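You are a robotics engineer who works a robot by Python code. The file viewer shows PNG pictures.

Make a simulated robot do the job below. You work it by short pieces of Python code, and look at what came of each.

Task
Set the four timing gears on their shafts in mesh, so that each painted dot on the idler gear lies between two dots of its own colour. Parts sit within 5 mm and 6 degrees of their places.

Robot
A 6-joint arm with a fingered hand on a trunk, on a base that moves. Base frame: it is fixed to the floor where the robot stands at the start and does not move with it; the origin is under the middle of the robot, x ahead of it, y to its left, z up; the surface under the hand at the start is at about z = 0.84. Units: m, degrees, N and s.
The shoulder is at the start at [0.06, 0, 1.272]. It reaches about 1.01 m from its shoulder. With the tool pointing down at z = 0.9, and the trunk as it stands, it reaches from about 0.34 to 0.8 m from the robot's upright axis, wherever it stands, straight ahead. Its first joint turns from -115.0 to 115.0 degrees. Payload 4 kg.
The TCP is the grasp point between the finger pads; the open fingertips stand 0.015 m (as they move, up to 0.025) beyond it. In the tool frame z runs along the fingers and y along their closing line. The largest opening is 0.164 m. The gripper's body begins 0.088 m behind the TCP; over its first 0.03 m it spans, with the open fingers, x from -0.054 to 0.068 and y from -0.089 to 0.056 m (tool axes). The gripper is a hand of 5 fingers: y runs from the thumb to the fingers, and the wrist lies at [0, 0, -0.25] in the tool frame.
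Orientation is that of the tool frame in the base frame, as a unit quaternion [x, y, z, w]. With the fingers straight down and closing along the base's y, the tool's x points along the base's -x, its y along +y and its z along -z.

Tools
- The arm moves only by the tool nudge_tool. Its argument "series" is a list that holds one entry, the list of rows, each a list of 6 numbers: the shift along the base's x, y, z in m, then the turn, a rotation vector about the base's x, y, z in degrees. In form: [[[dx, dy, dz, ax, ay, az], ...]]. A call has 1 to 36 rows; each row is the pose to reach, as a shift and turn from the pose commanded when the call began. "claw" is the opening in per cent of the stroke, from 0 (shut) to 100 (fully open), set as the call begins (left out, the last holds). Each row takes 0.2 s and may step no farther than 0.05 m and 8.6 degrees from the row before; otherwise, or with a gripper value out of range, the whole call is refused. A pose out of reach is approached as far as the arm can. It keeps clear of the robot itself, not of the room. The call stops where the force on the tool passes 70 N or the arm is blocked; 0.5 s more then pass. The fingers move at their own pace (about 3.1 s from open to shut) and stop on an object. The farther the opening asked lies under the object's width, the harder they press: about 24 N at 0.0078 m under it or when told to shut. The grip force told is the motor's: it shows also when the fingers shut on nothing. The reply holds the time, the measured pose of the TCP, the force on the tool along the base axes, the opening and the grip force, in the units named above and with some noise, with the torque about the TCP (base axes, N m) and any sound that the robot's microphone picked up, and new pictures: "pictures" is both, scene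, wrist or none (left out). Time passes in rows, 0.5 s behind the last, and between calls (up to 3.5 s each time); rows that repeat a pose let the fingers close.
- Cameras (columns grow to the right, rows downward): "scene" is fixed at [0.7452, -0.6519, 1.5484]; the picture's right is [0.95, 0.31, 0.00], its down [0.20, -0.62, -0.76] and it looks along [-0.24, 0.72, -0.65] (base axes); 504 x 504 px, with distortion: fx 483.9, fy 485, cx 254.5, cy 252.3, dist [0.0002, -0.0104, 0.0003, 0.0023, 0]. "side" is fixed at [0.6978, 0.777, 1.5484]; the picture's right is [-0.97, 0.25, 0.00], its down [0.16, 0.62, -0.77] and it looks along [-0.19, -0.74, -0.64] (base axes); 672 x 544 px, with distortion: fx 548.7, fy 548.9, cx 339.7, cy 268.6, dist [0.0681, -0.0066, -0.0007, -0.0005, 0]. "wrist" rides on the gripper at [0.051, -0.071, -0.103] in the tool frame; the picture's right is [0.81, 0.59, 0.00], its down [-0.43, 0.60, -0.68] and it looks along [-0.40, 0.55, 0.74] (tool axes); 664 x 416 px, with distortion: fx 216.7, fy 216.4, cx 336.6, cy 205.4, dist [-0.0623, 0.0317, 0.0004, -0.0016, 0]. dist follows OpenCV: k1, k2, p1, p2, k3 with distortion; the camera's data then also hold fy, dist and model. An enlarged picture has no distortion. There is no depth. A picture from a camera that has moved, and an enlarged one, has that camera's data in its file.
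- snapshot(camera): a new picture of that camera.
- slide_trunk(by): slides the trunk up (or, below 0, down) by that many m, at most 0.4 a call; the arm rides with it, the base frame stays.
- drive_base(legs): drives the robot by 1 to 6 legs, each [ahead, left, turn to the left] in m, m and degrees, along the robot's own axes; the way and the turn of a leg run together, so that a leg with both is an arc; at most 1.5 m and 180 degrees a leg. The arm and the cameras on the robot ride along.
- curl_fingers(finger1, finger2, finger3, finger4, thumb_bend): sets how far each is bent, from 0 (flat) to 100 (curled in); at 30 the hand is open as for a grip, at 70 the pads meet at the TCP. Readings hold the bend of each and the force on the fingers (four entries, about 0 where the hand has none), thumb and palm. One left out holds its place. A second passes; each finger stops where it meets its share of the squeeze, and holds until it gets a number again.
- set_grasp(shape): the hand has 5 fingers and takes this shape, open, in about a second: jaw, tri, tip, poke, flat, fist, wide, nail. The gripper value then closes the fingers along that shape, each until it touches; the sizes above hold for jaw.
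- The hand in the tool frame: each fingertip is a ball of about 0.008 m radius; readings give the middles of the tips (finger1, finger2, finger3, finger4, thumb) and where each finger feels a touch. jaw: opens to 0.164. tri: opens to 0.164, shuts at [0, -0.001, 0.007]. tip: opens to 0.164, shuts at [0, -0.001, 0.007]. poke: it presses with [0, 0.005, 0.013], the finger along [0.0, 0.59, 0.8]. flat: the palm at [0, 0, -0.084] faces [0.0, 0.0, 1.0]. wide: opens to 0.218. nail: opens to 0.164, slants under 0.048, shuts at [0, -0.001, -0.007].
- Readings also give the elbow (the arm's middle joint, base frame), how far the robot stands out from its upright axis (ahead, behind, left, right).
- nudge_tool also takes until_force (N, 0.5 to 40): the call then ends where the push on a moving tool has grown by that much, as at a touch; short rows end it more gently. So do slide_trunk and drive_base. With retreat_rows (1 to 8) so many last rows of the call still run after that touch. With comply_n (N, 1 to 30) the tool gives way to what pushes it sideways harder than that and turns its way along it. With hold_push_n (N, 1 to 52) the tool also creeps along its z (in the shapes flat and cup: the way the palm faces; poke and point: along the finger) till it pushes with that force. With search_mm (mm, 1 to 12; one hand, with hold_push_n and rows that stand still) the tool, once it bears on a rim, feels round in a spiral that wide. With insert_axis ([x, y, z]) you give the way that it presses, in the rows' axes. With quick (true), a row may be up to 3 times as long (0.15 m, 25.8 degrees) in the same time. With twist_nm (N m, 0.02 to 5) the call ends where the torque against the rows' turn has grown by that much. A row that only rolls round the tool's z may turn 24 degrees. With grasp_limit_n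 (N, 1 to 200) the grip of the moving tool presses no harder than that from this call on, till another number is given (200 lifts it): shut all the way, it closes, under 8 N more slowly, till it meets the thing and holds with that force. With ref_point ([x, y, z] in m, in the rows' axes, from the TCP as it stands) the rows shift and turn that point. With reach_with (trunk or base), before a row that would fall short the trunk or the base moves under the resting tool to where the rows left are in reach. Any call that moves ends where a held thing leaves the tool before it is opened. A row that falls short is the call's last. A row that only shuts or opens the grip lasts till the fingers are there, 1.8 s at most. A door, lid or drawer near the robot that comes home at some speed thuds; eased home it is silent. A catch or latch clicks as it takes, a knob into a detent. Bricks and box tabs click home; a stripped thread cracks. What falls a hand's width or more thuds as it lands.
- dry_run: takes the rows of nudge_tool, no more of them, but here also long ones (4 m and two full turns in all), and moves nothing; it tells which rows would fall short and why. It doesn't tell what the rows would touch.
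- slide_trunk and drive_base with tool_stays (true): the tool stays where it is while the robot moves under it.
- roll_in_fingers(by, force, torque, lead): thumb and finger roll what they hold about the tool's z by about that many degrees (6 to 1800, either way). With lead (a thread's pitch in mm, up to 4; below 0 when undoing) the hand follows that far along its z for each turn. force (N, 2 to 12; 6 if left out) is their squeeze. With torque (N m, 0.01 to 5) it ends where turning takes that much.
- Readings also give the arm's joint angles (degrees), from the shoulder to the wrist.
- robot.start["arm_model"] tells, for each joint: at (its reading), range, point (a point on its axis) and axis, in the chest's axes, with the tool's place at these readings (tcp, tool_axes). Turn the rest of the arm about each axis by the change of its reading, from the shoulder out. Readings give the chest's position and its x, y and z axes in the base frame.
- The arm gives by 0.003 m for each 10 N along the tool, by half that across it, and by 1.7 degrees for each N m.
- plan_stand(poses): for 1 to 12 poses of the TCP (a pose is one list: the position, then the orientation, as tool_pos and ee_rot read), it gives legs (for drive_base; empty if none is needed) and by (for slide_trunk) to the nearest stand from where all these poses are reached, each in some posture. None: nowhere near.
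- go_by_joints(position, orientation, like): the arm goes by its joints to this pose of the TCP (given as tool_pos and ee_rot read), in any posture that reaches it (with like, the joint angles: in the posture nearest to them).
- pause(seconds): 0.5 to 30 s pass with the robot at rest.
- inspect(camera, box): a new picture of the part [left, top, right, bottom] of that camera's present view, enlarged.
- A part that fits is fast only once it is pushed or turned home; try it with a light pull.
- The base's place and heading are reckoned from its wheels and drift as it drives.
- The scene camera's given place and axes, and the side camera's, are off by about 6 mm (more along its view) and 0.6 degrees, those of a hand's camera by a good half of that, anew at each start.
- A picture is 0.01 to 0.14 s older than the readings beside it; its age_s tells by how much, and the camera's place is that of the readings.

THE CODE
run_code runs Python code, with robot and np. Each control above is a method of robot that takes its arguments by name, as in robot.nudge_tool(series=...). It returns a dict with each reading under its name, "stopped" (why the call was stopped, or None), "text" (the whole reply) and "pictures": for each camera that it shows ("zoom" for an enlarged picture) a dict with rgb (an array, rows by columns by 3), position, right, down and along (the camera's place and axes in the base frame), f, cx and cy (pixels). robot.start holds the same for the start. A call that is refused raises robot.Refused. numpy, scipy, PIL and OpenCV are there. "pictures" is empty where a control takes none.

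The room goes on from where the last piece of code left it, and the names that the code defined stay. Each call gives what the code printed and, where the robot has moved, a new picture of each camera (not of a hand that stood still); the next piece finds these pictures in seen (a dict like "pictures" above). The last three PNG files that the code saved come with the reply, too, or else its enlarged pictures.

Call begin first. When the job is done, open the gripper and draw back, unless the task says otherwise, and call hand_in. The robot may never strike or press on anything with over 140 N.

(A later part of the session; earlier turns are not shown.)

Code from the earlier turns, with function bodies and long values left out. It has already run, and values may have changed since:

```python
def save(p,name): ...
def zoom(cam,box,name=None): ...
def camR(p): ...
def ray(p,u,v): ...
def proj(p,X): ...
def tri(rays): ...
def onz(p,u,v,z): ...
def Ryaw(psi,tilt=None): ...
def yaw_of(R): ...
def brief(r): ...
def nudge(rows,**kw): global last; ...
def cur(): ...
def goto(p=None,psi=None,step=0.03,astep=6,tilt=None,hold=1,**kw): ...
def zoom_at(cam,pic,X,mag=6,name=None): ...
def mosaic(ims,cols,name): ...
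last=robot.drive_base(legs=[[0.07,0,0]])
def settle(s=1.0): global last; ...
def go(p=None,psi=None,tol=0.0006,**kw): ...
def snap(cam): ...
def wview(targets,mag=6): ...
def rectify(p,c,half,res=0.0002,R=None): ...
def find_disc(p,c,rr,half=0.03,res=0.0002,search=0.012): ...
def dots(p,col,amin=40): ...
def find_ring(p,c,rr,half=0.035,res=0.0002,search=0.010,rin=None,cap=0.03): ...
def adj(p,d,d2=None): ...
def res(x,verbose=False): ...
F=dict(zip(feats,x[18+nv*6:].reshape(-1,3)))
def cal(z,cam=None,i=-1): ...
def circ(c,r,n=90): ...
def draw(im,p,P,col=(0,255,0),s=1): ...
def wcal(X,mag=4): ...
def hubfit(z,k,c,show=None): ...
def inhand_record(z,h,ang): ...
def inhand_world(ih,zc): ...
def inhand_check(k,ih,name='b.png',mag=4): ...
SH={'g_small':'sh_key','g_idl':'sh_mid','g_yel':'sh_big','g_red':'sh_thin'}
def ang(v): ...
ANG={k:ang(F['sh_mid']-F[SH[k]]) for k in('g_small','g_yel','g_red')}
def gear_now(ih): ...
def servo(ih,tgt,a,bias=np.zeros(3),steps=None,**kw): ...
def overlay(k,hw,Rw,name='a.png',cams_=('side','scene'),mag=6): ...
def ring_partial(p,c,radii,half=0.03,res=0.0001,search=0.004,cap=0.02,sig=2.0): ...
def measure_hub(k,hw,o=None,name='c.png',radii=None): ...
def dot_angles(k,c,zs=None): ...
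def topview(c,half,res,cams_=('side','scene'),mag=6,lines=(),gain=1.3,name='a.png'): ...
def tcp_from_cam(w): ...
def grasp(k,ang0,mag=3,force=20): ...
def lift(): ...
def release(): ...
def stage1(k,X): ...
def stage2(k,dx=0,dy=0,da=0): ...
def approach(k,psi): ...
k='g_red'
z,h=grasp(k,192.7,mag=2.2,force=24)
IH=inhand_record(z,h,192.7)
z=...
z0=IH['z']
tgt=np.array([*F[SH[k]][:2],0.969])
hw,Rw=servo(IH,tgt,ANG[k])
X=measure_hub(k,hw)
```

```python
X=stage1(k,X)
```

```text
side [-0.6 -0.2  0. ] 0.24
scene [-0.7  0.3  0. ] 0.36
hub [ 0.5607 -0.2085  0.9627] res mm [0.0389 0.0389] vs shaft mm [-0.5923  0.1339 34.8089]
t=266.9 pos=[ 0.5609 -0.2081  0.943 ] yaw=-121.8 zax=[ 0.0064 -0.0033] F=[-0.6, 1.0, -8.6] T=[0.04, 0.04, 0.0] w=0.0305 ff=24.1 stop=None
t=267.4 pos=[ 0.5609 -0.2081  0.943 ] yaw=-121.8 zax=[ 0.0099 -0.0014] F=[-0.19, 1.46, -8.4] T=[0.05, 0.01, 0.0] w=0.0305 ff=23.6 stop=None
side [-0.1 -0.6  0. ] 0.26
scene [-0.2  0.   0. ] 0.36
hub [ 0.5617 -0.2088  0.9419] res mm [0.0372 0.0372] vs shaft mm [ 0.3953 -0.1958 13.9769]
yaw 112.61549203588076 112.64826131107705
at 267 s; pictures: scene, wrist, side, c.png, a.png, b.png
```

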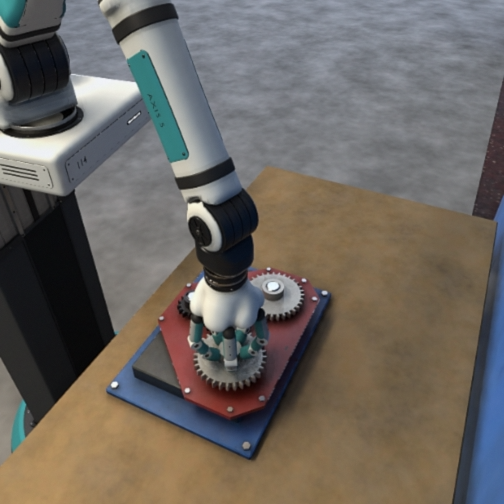

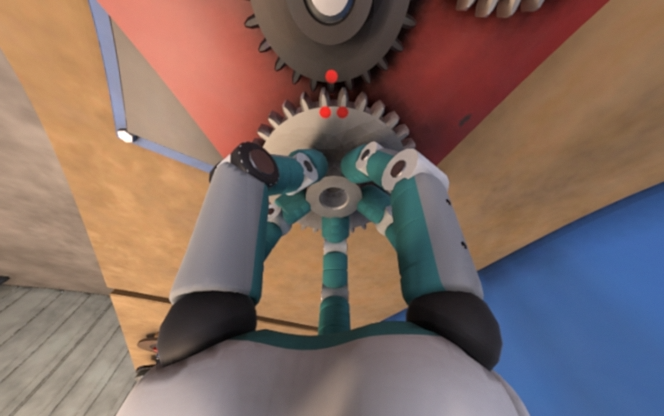

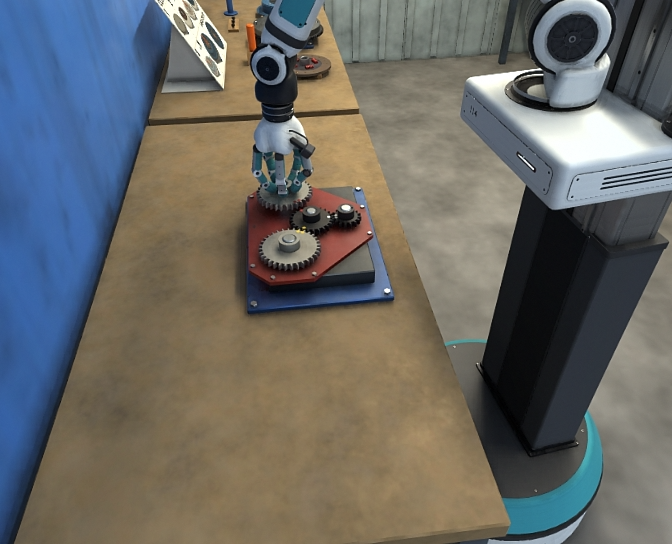

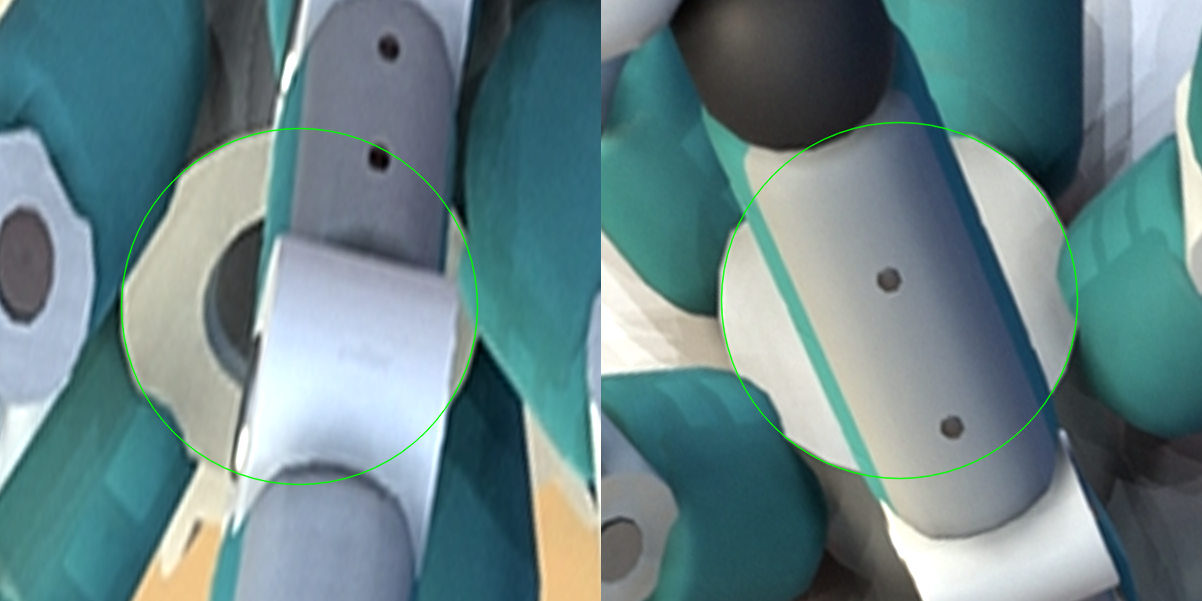

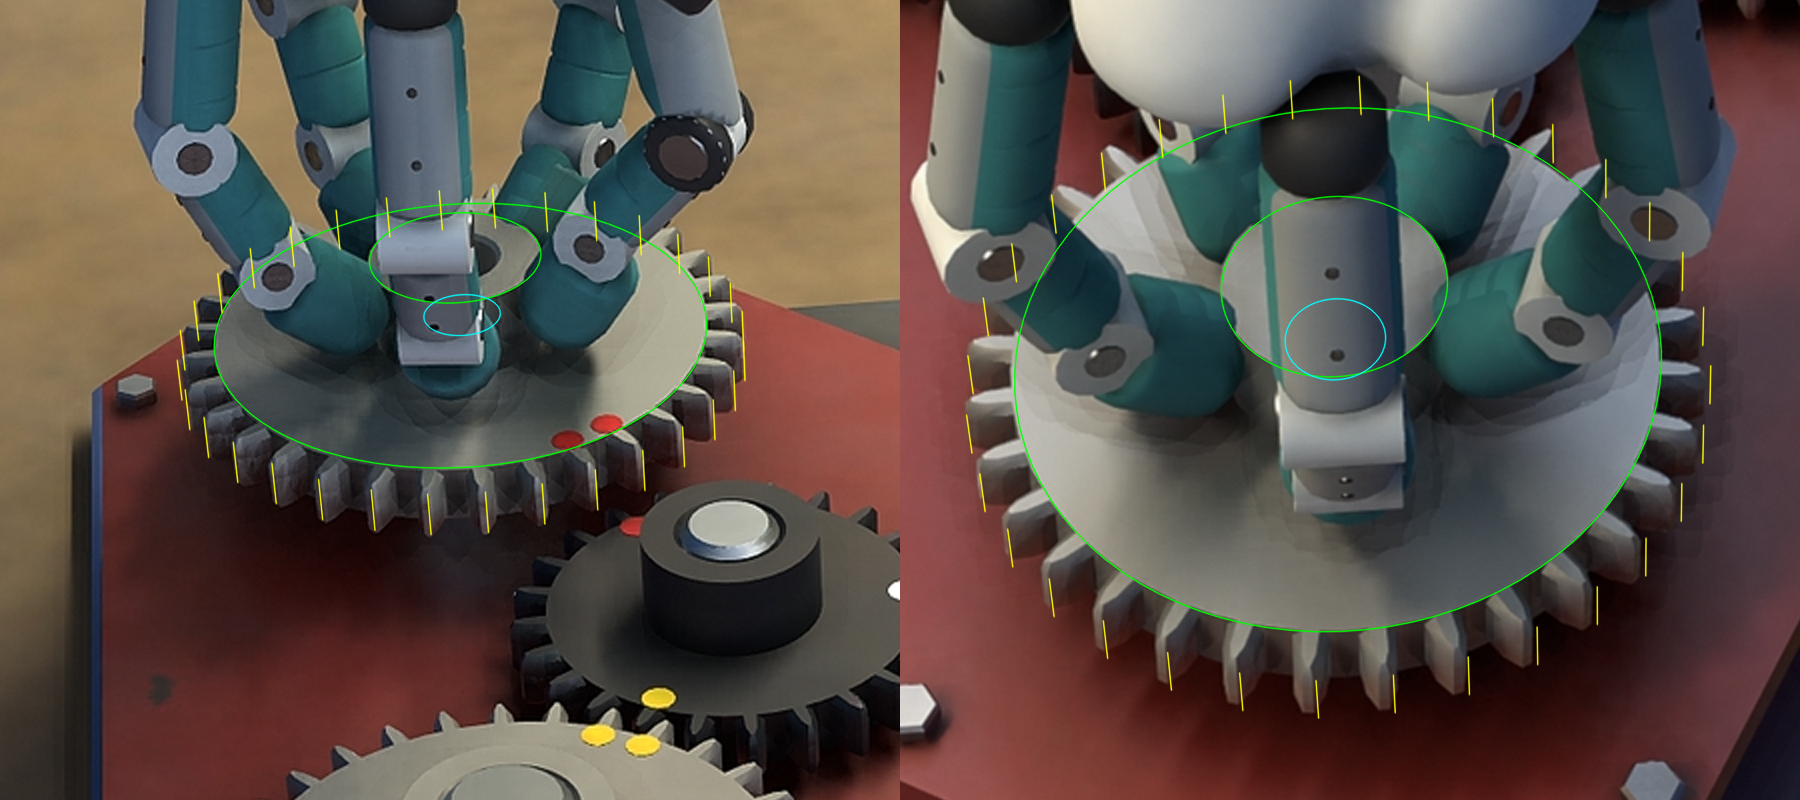

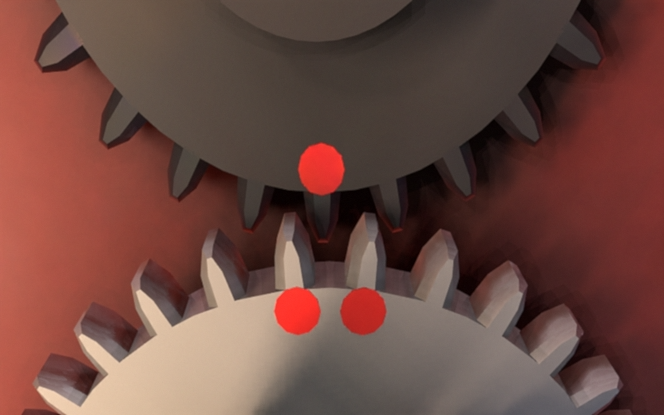

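```python
X=stage2(k,-0.0002,0.0005,0.9)
```

```text
t=272.0 pos=[ 0.5604 -0.2079  0.9261] yaw=-120.9 zax=[ 0.0055 -0.0015] F=[2.2, 1.5, -7.7] T=[0.08, -0.03, 0.0] w=0.0304 ff=23.3 stop=stopped in row 20: the force on the tool changed by as much as was asked; the commanded pose now lies on the row's line, as far along as the tool got
t=272.5 pos=[ 0.5604 -0.2079  0.9261] yaw=-120.9 zax=[ 0.0055 -0.0015] F=[0.94, 0.94, -7.71] T=[0.07, -0.05, -0.03] w=0.0304 ff=24.4 stop=None
side [0.4 0.2 0. ] 0.3
scene [ 0.2 -0.4  0. ] 0.35
hub [ 0.5613 -0.209   0.926 ] res mm [0.1074 0.1074] vs shaft mm [-0.0265 -0.3867 -1.9172]
at 272 s; pictures: scene, wrist, side, c.png, a.png, b.png
```

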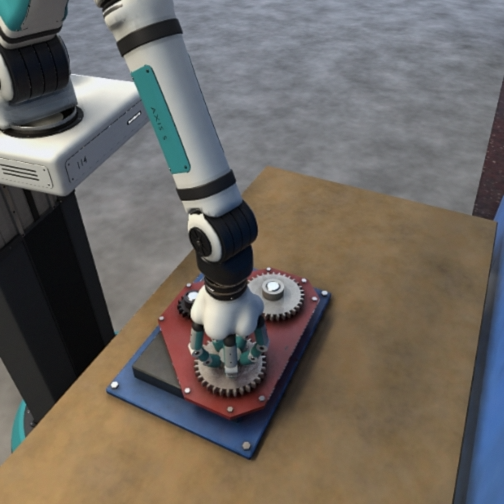

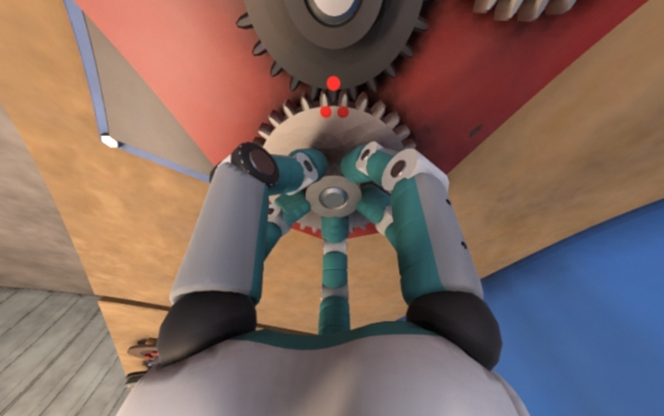

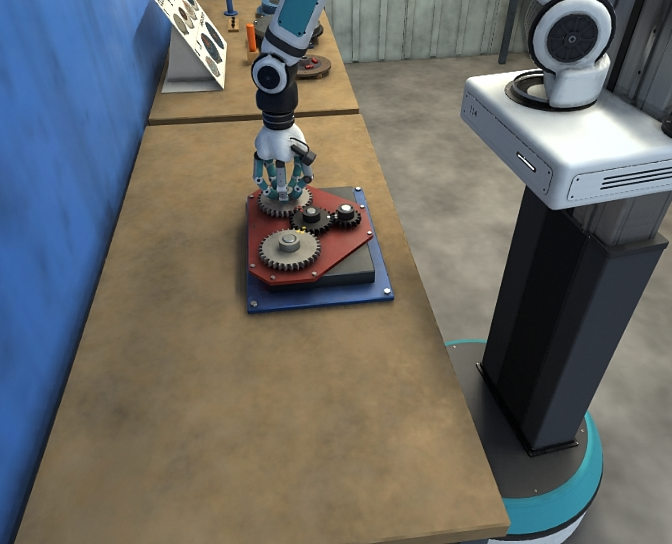

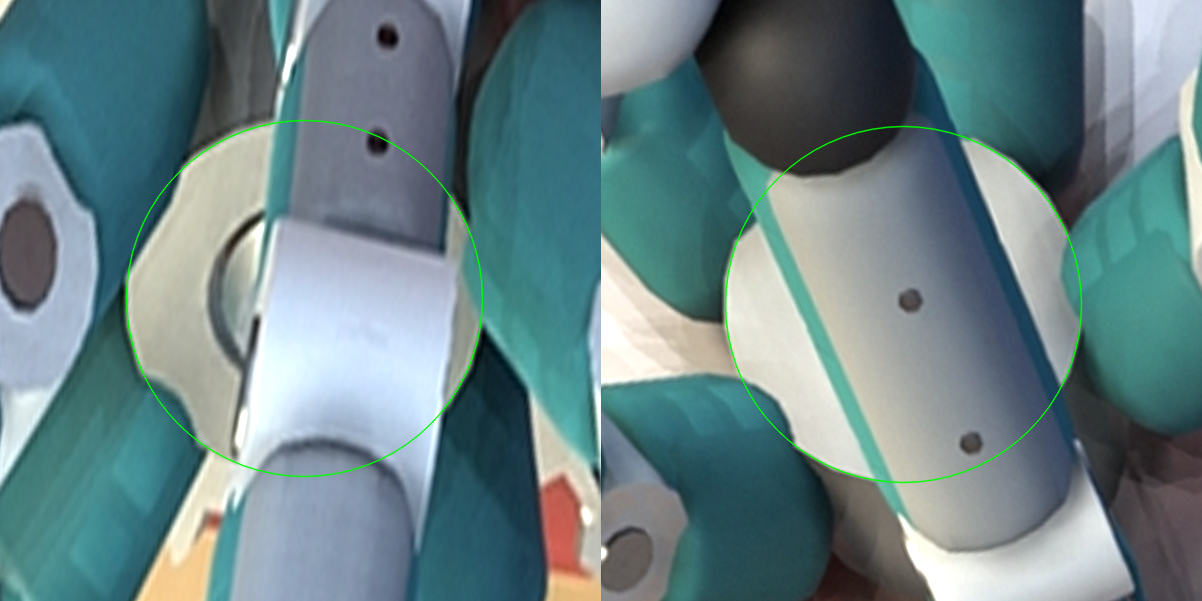

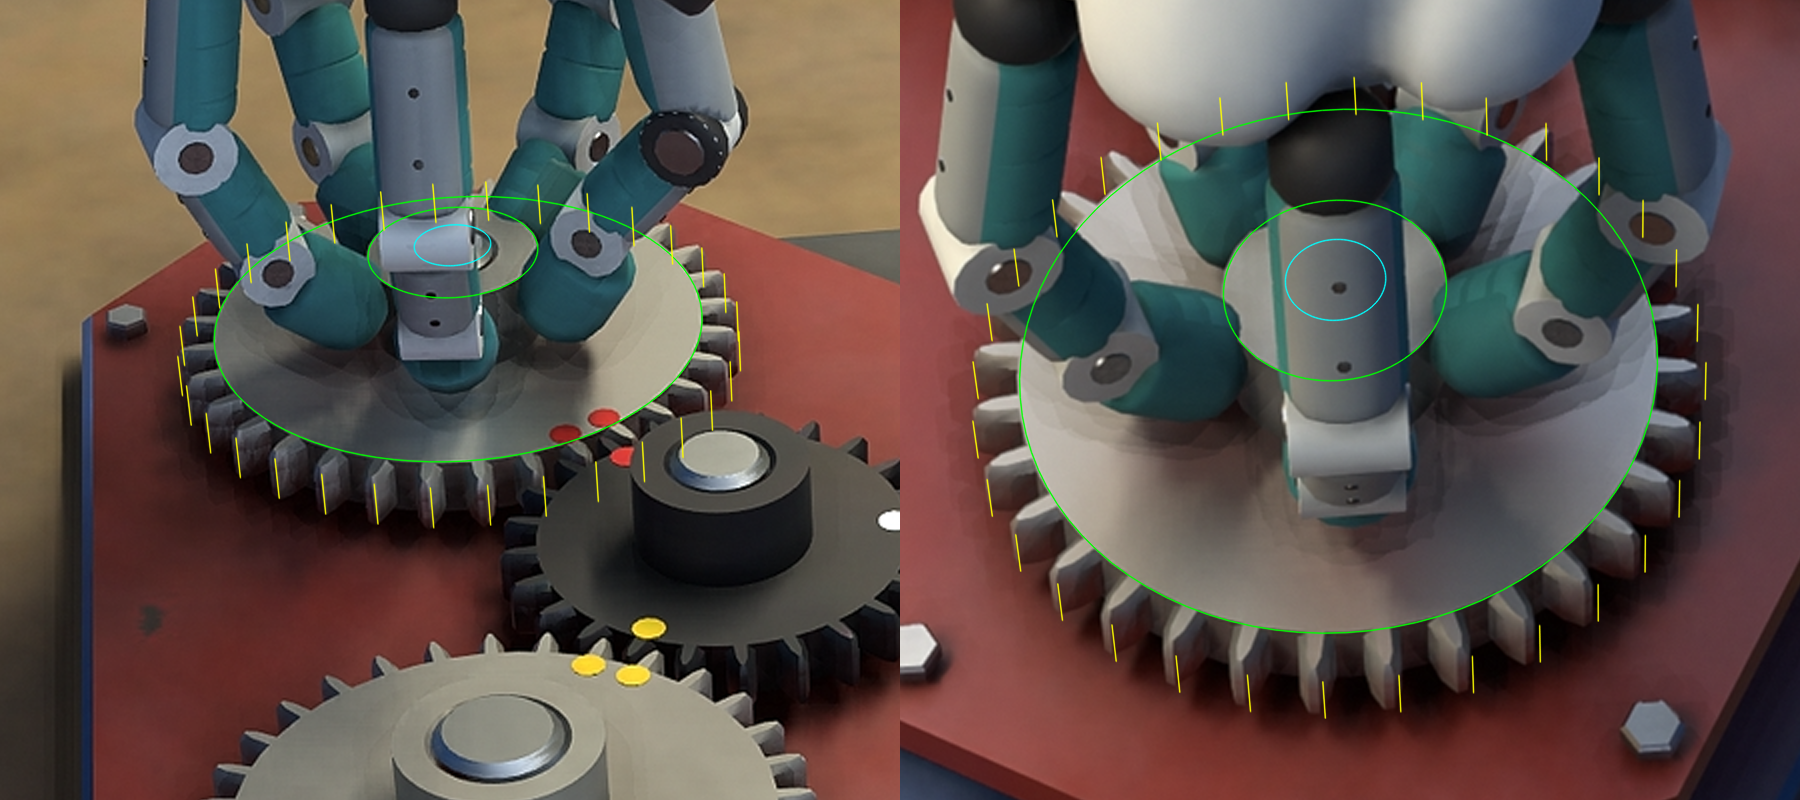

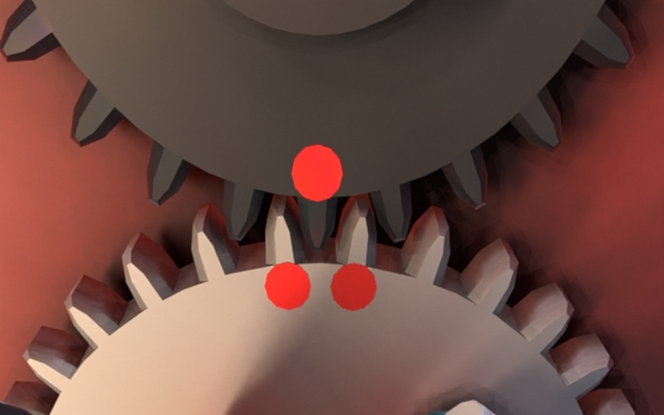

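```python
nudge([[0.0002,0.0002,-0.001,0,0,0]]*2)
release()
nudge([[0,0,0.025*i,0,0,0] for i in range(1,5)]); 
goto([0.66,0.22,1.15],-60,claw=100); settle(3.0); print(brief(last))
for kk in('g_small','g_idl','g_yel','g_red'):
    print(kk,'target',round(ANG[kk],1)); X=measure_hub(kk,np.array([*F[SH[kk]][:2],0.926])); dot_angles(kk,np.array([*X[:2],0.9083]))
topview(np.array([0.535,-0.123,0.9083]),0.15,0.00035,mag=2.7,name='a.png',gain=1.15)
mosaic([zoom_at(cam,snap(cam),[0.535,-0.123,0.91],3.2)['rgb'] for cam in('side','scene')],2,'b.png')
```

```text
t=274.8 pos=[ 0.5605 -0.2074  0.9258] yaw=-120.9 zax=[ 0.0064 -0.0032] F=[0.04, -2.61, -0.57] T=[0.06, -0.05, 0.05] w=0.0306 ff=24.2 stop=None
t=277.4 pos=[ 0.5608 -0.2075  0.926 ] yaw=-120.9 zax=[ 0.0064 -0.0032] F=[-0.41, 0.09, -0.51] T=[-0.02, 0.0, 0.02] w=0.0525 ff=0.1 stop=None [0.0, 0.0, 0.0, 0.0, 0.1, 0.0]
t=279.1 pos=[ 0.5619 -0.2065  0.9969] yaw=-120.9 zax=[ 0.0064 -0.0032] F=[-0.6, -0.5, -0.1] T=[-0.01, 0.06, -0.01] w=0.0525 ff=0.1 stop=None
t=288.1 pos=[0.6615 0.2174 1.1507] yaw=-60.0 zax=[-0.0003 -0.0045] F=[0.02, 0.05, -0.13] T=[0.0, -0.01, 0.0] w=0.1635 ff=0.2 stop=None
g_small target -7.3
side [0.1 0.3 0. ] 0.68
scene [-0.2  0.2  0. ] 0.65
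hub [ 0.4541 -0.1091  0.926 ] res mm [0.139 0.139] vs shaft mm [-0.0587  0.1786 -1.9144]
side w [(np.float64(-18.4), np.float64(21.0))] mean -18.45
scene w [(np.float64(120.2), np.float64(18.6))] mean 120.18
g_idl target 172.7
side [ 0.  -0.2  0. ] 0.22
scene [-0.1 -0.4  0. ] 0.61
hub [ 0.5235 -0.1185  0.9259] res mm [0.0511 0.0511] vs shaft mm [-0.075 -0.342 -1.936]
side w [(np.float64(172.6), np.float64(34.6))] mean 172.58
side r [] mean None
side y [] mean None
scene w [(np.float64(172.8), np.float64(34.9))] mean 172.76
scene r [(np.float64(-67.7), np.float64(34.9))] mean -67.65
scene y [(np.float64(52.5), np.float64(34.6))] mean 52.51
g_yel target -127.3
side [0.2 0.6 0. ] 0.48
scene [-0.1  0.2  0. ] 0.64
hub [ 0.583  -0.0399  0.9258] res mm [0.1536 0.1536] vs shaft mm [ 0.0152  0.3338 -2.0533]
side y [(np.float64(-120.2), np.float64(48.5)), (np.float64(-131.0), np.float64(48.3))] mean -125.6
scene y [(np.float64(-131.5), np.float64(48.9)), (np.float64(-120.2), np.float64(48.9))] mean -125.84
g_red target 112.6
side [-0.3  0.5  0. ] 0.19
scene [-0.4 -0.1  0. ] 0.68
hub [ 0.5609 -0.2085  0.9257] res mm [0.0591 0.0591] vs shaft mm [-0.4142  0.0718 -2.1537]
side r [] mean None
scene r [(np.float64(106.4), np.float64(48.6)), (np.float64(117.7), np.float64(48.6))] mean 112.1
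at 288 s; pictures: scene, wrist, side, c.png, a.png, b.png
```

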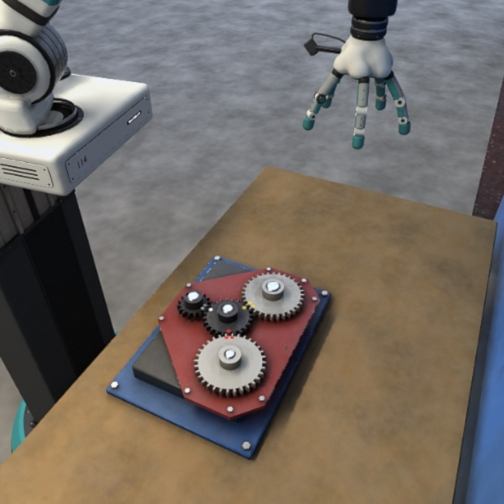

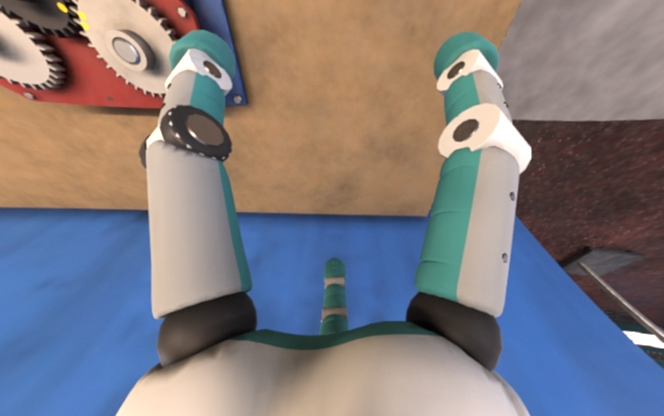

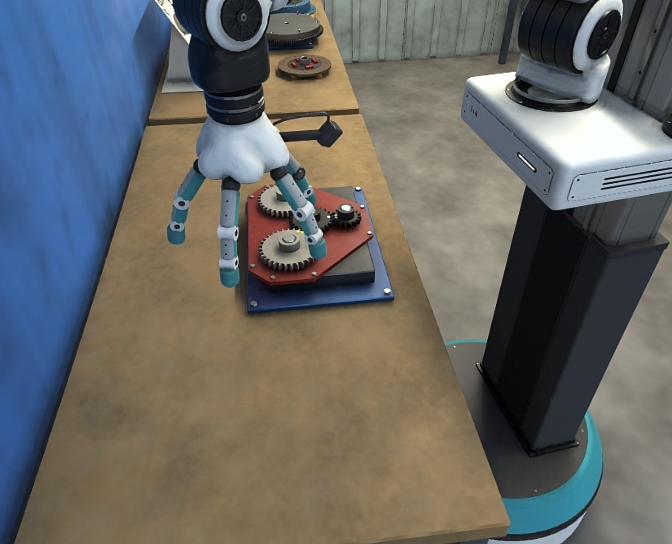

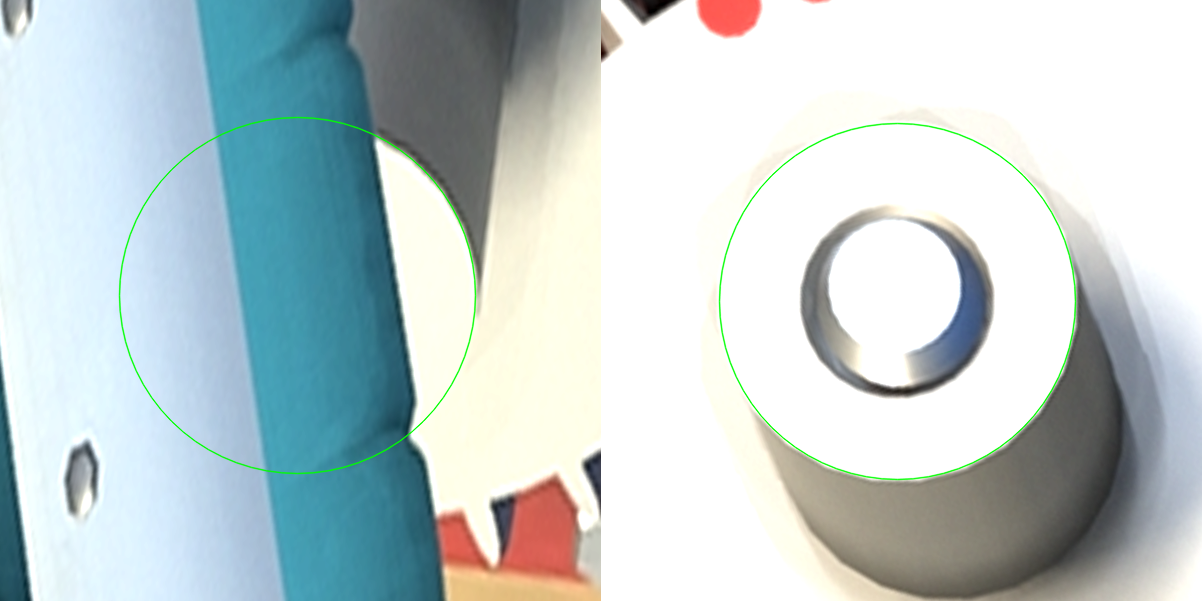

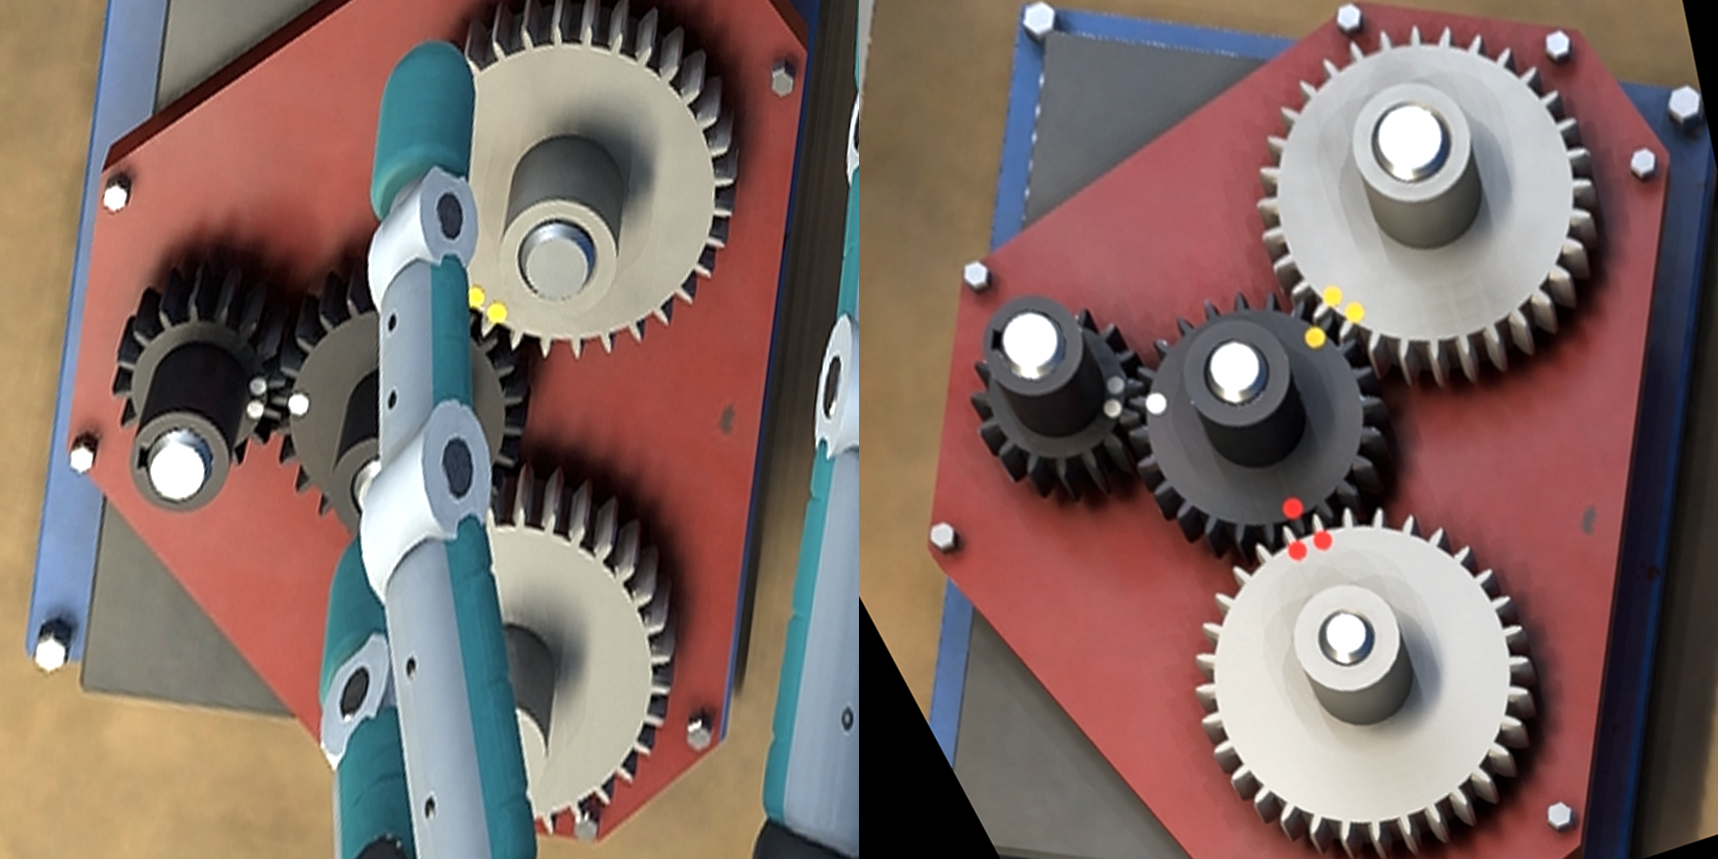

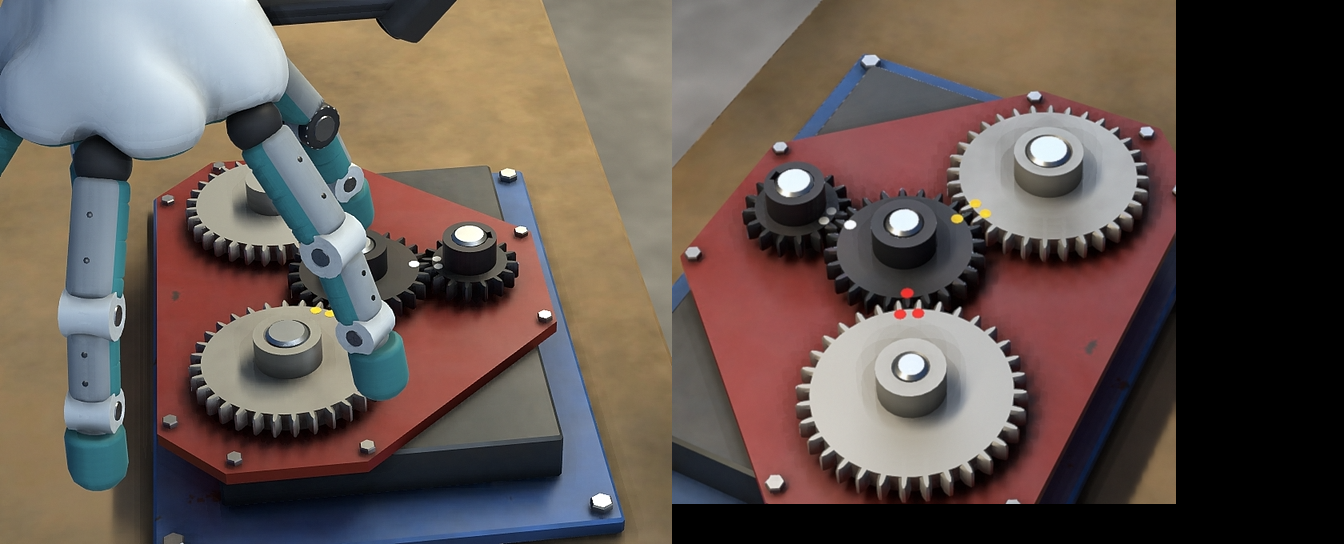

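Request:
hand_in()

```text
Handed in.
```

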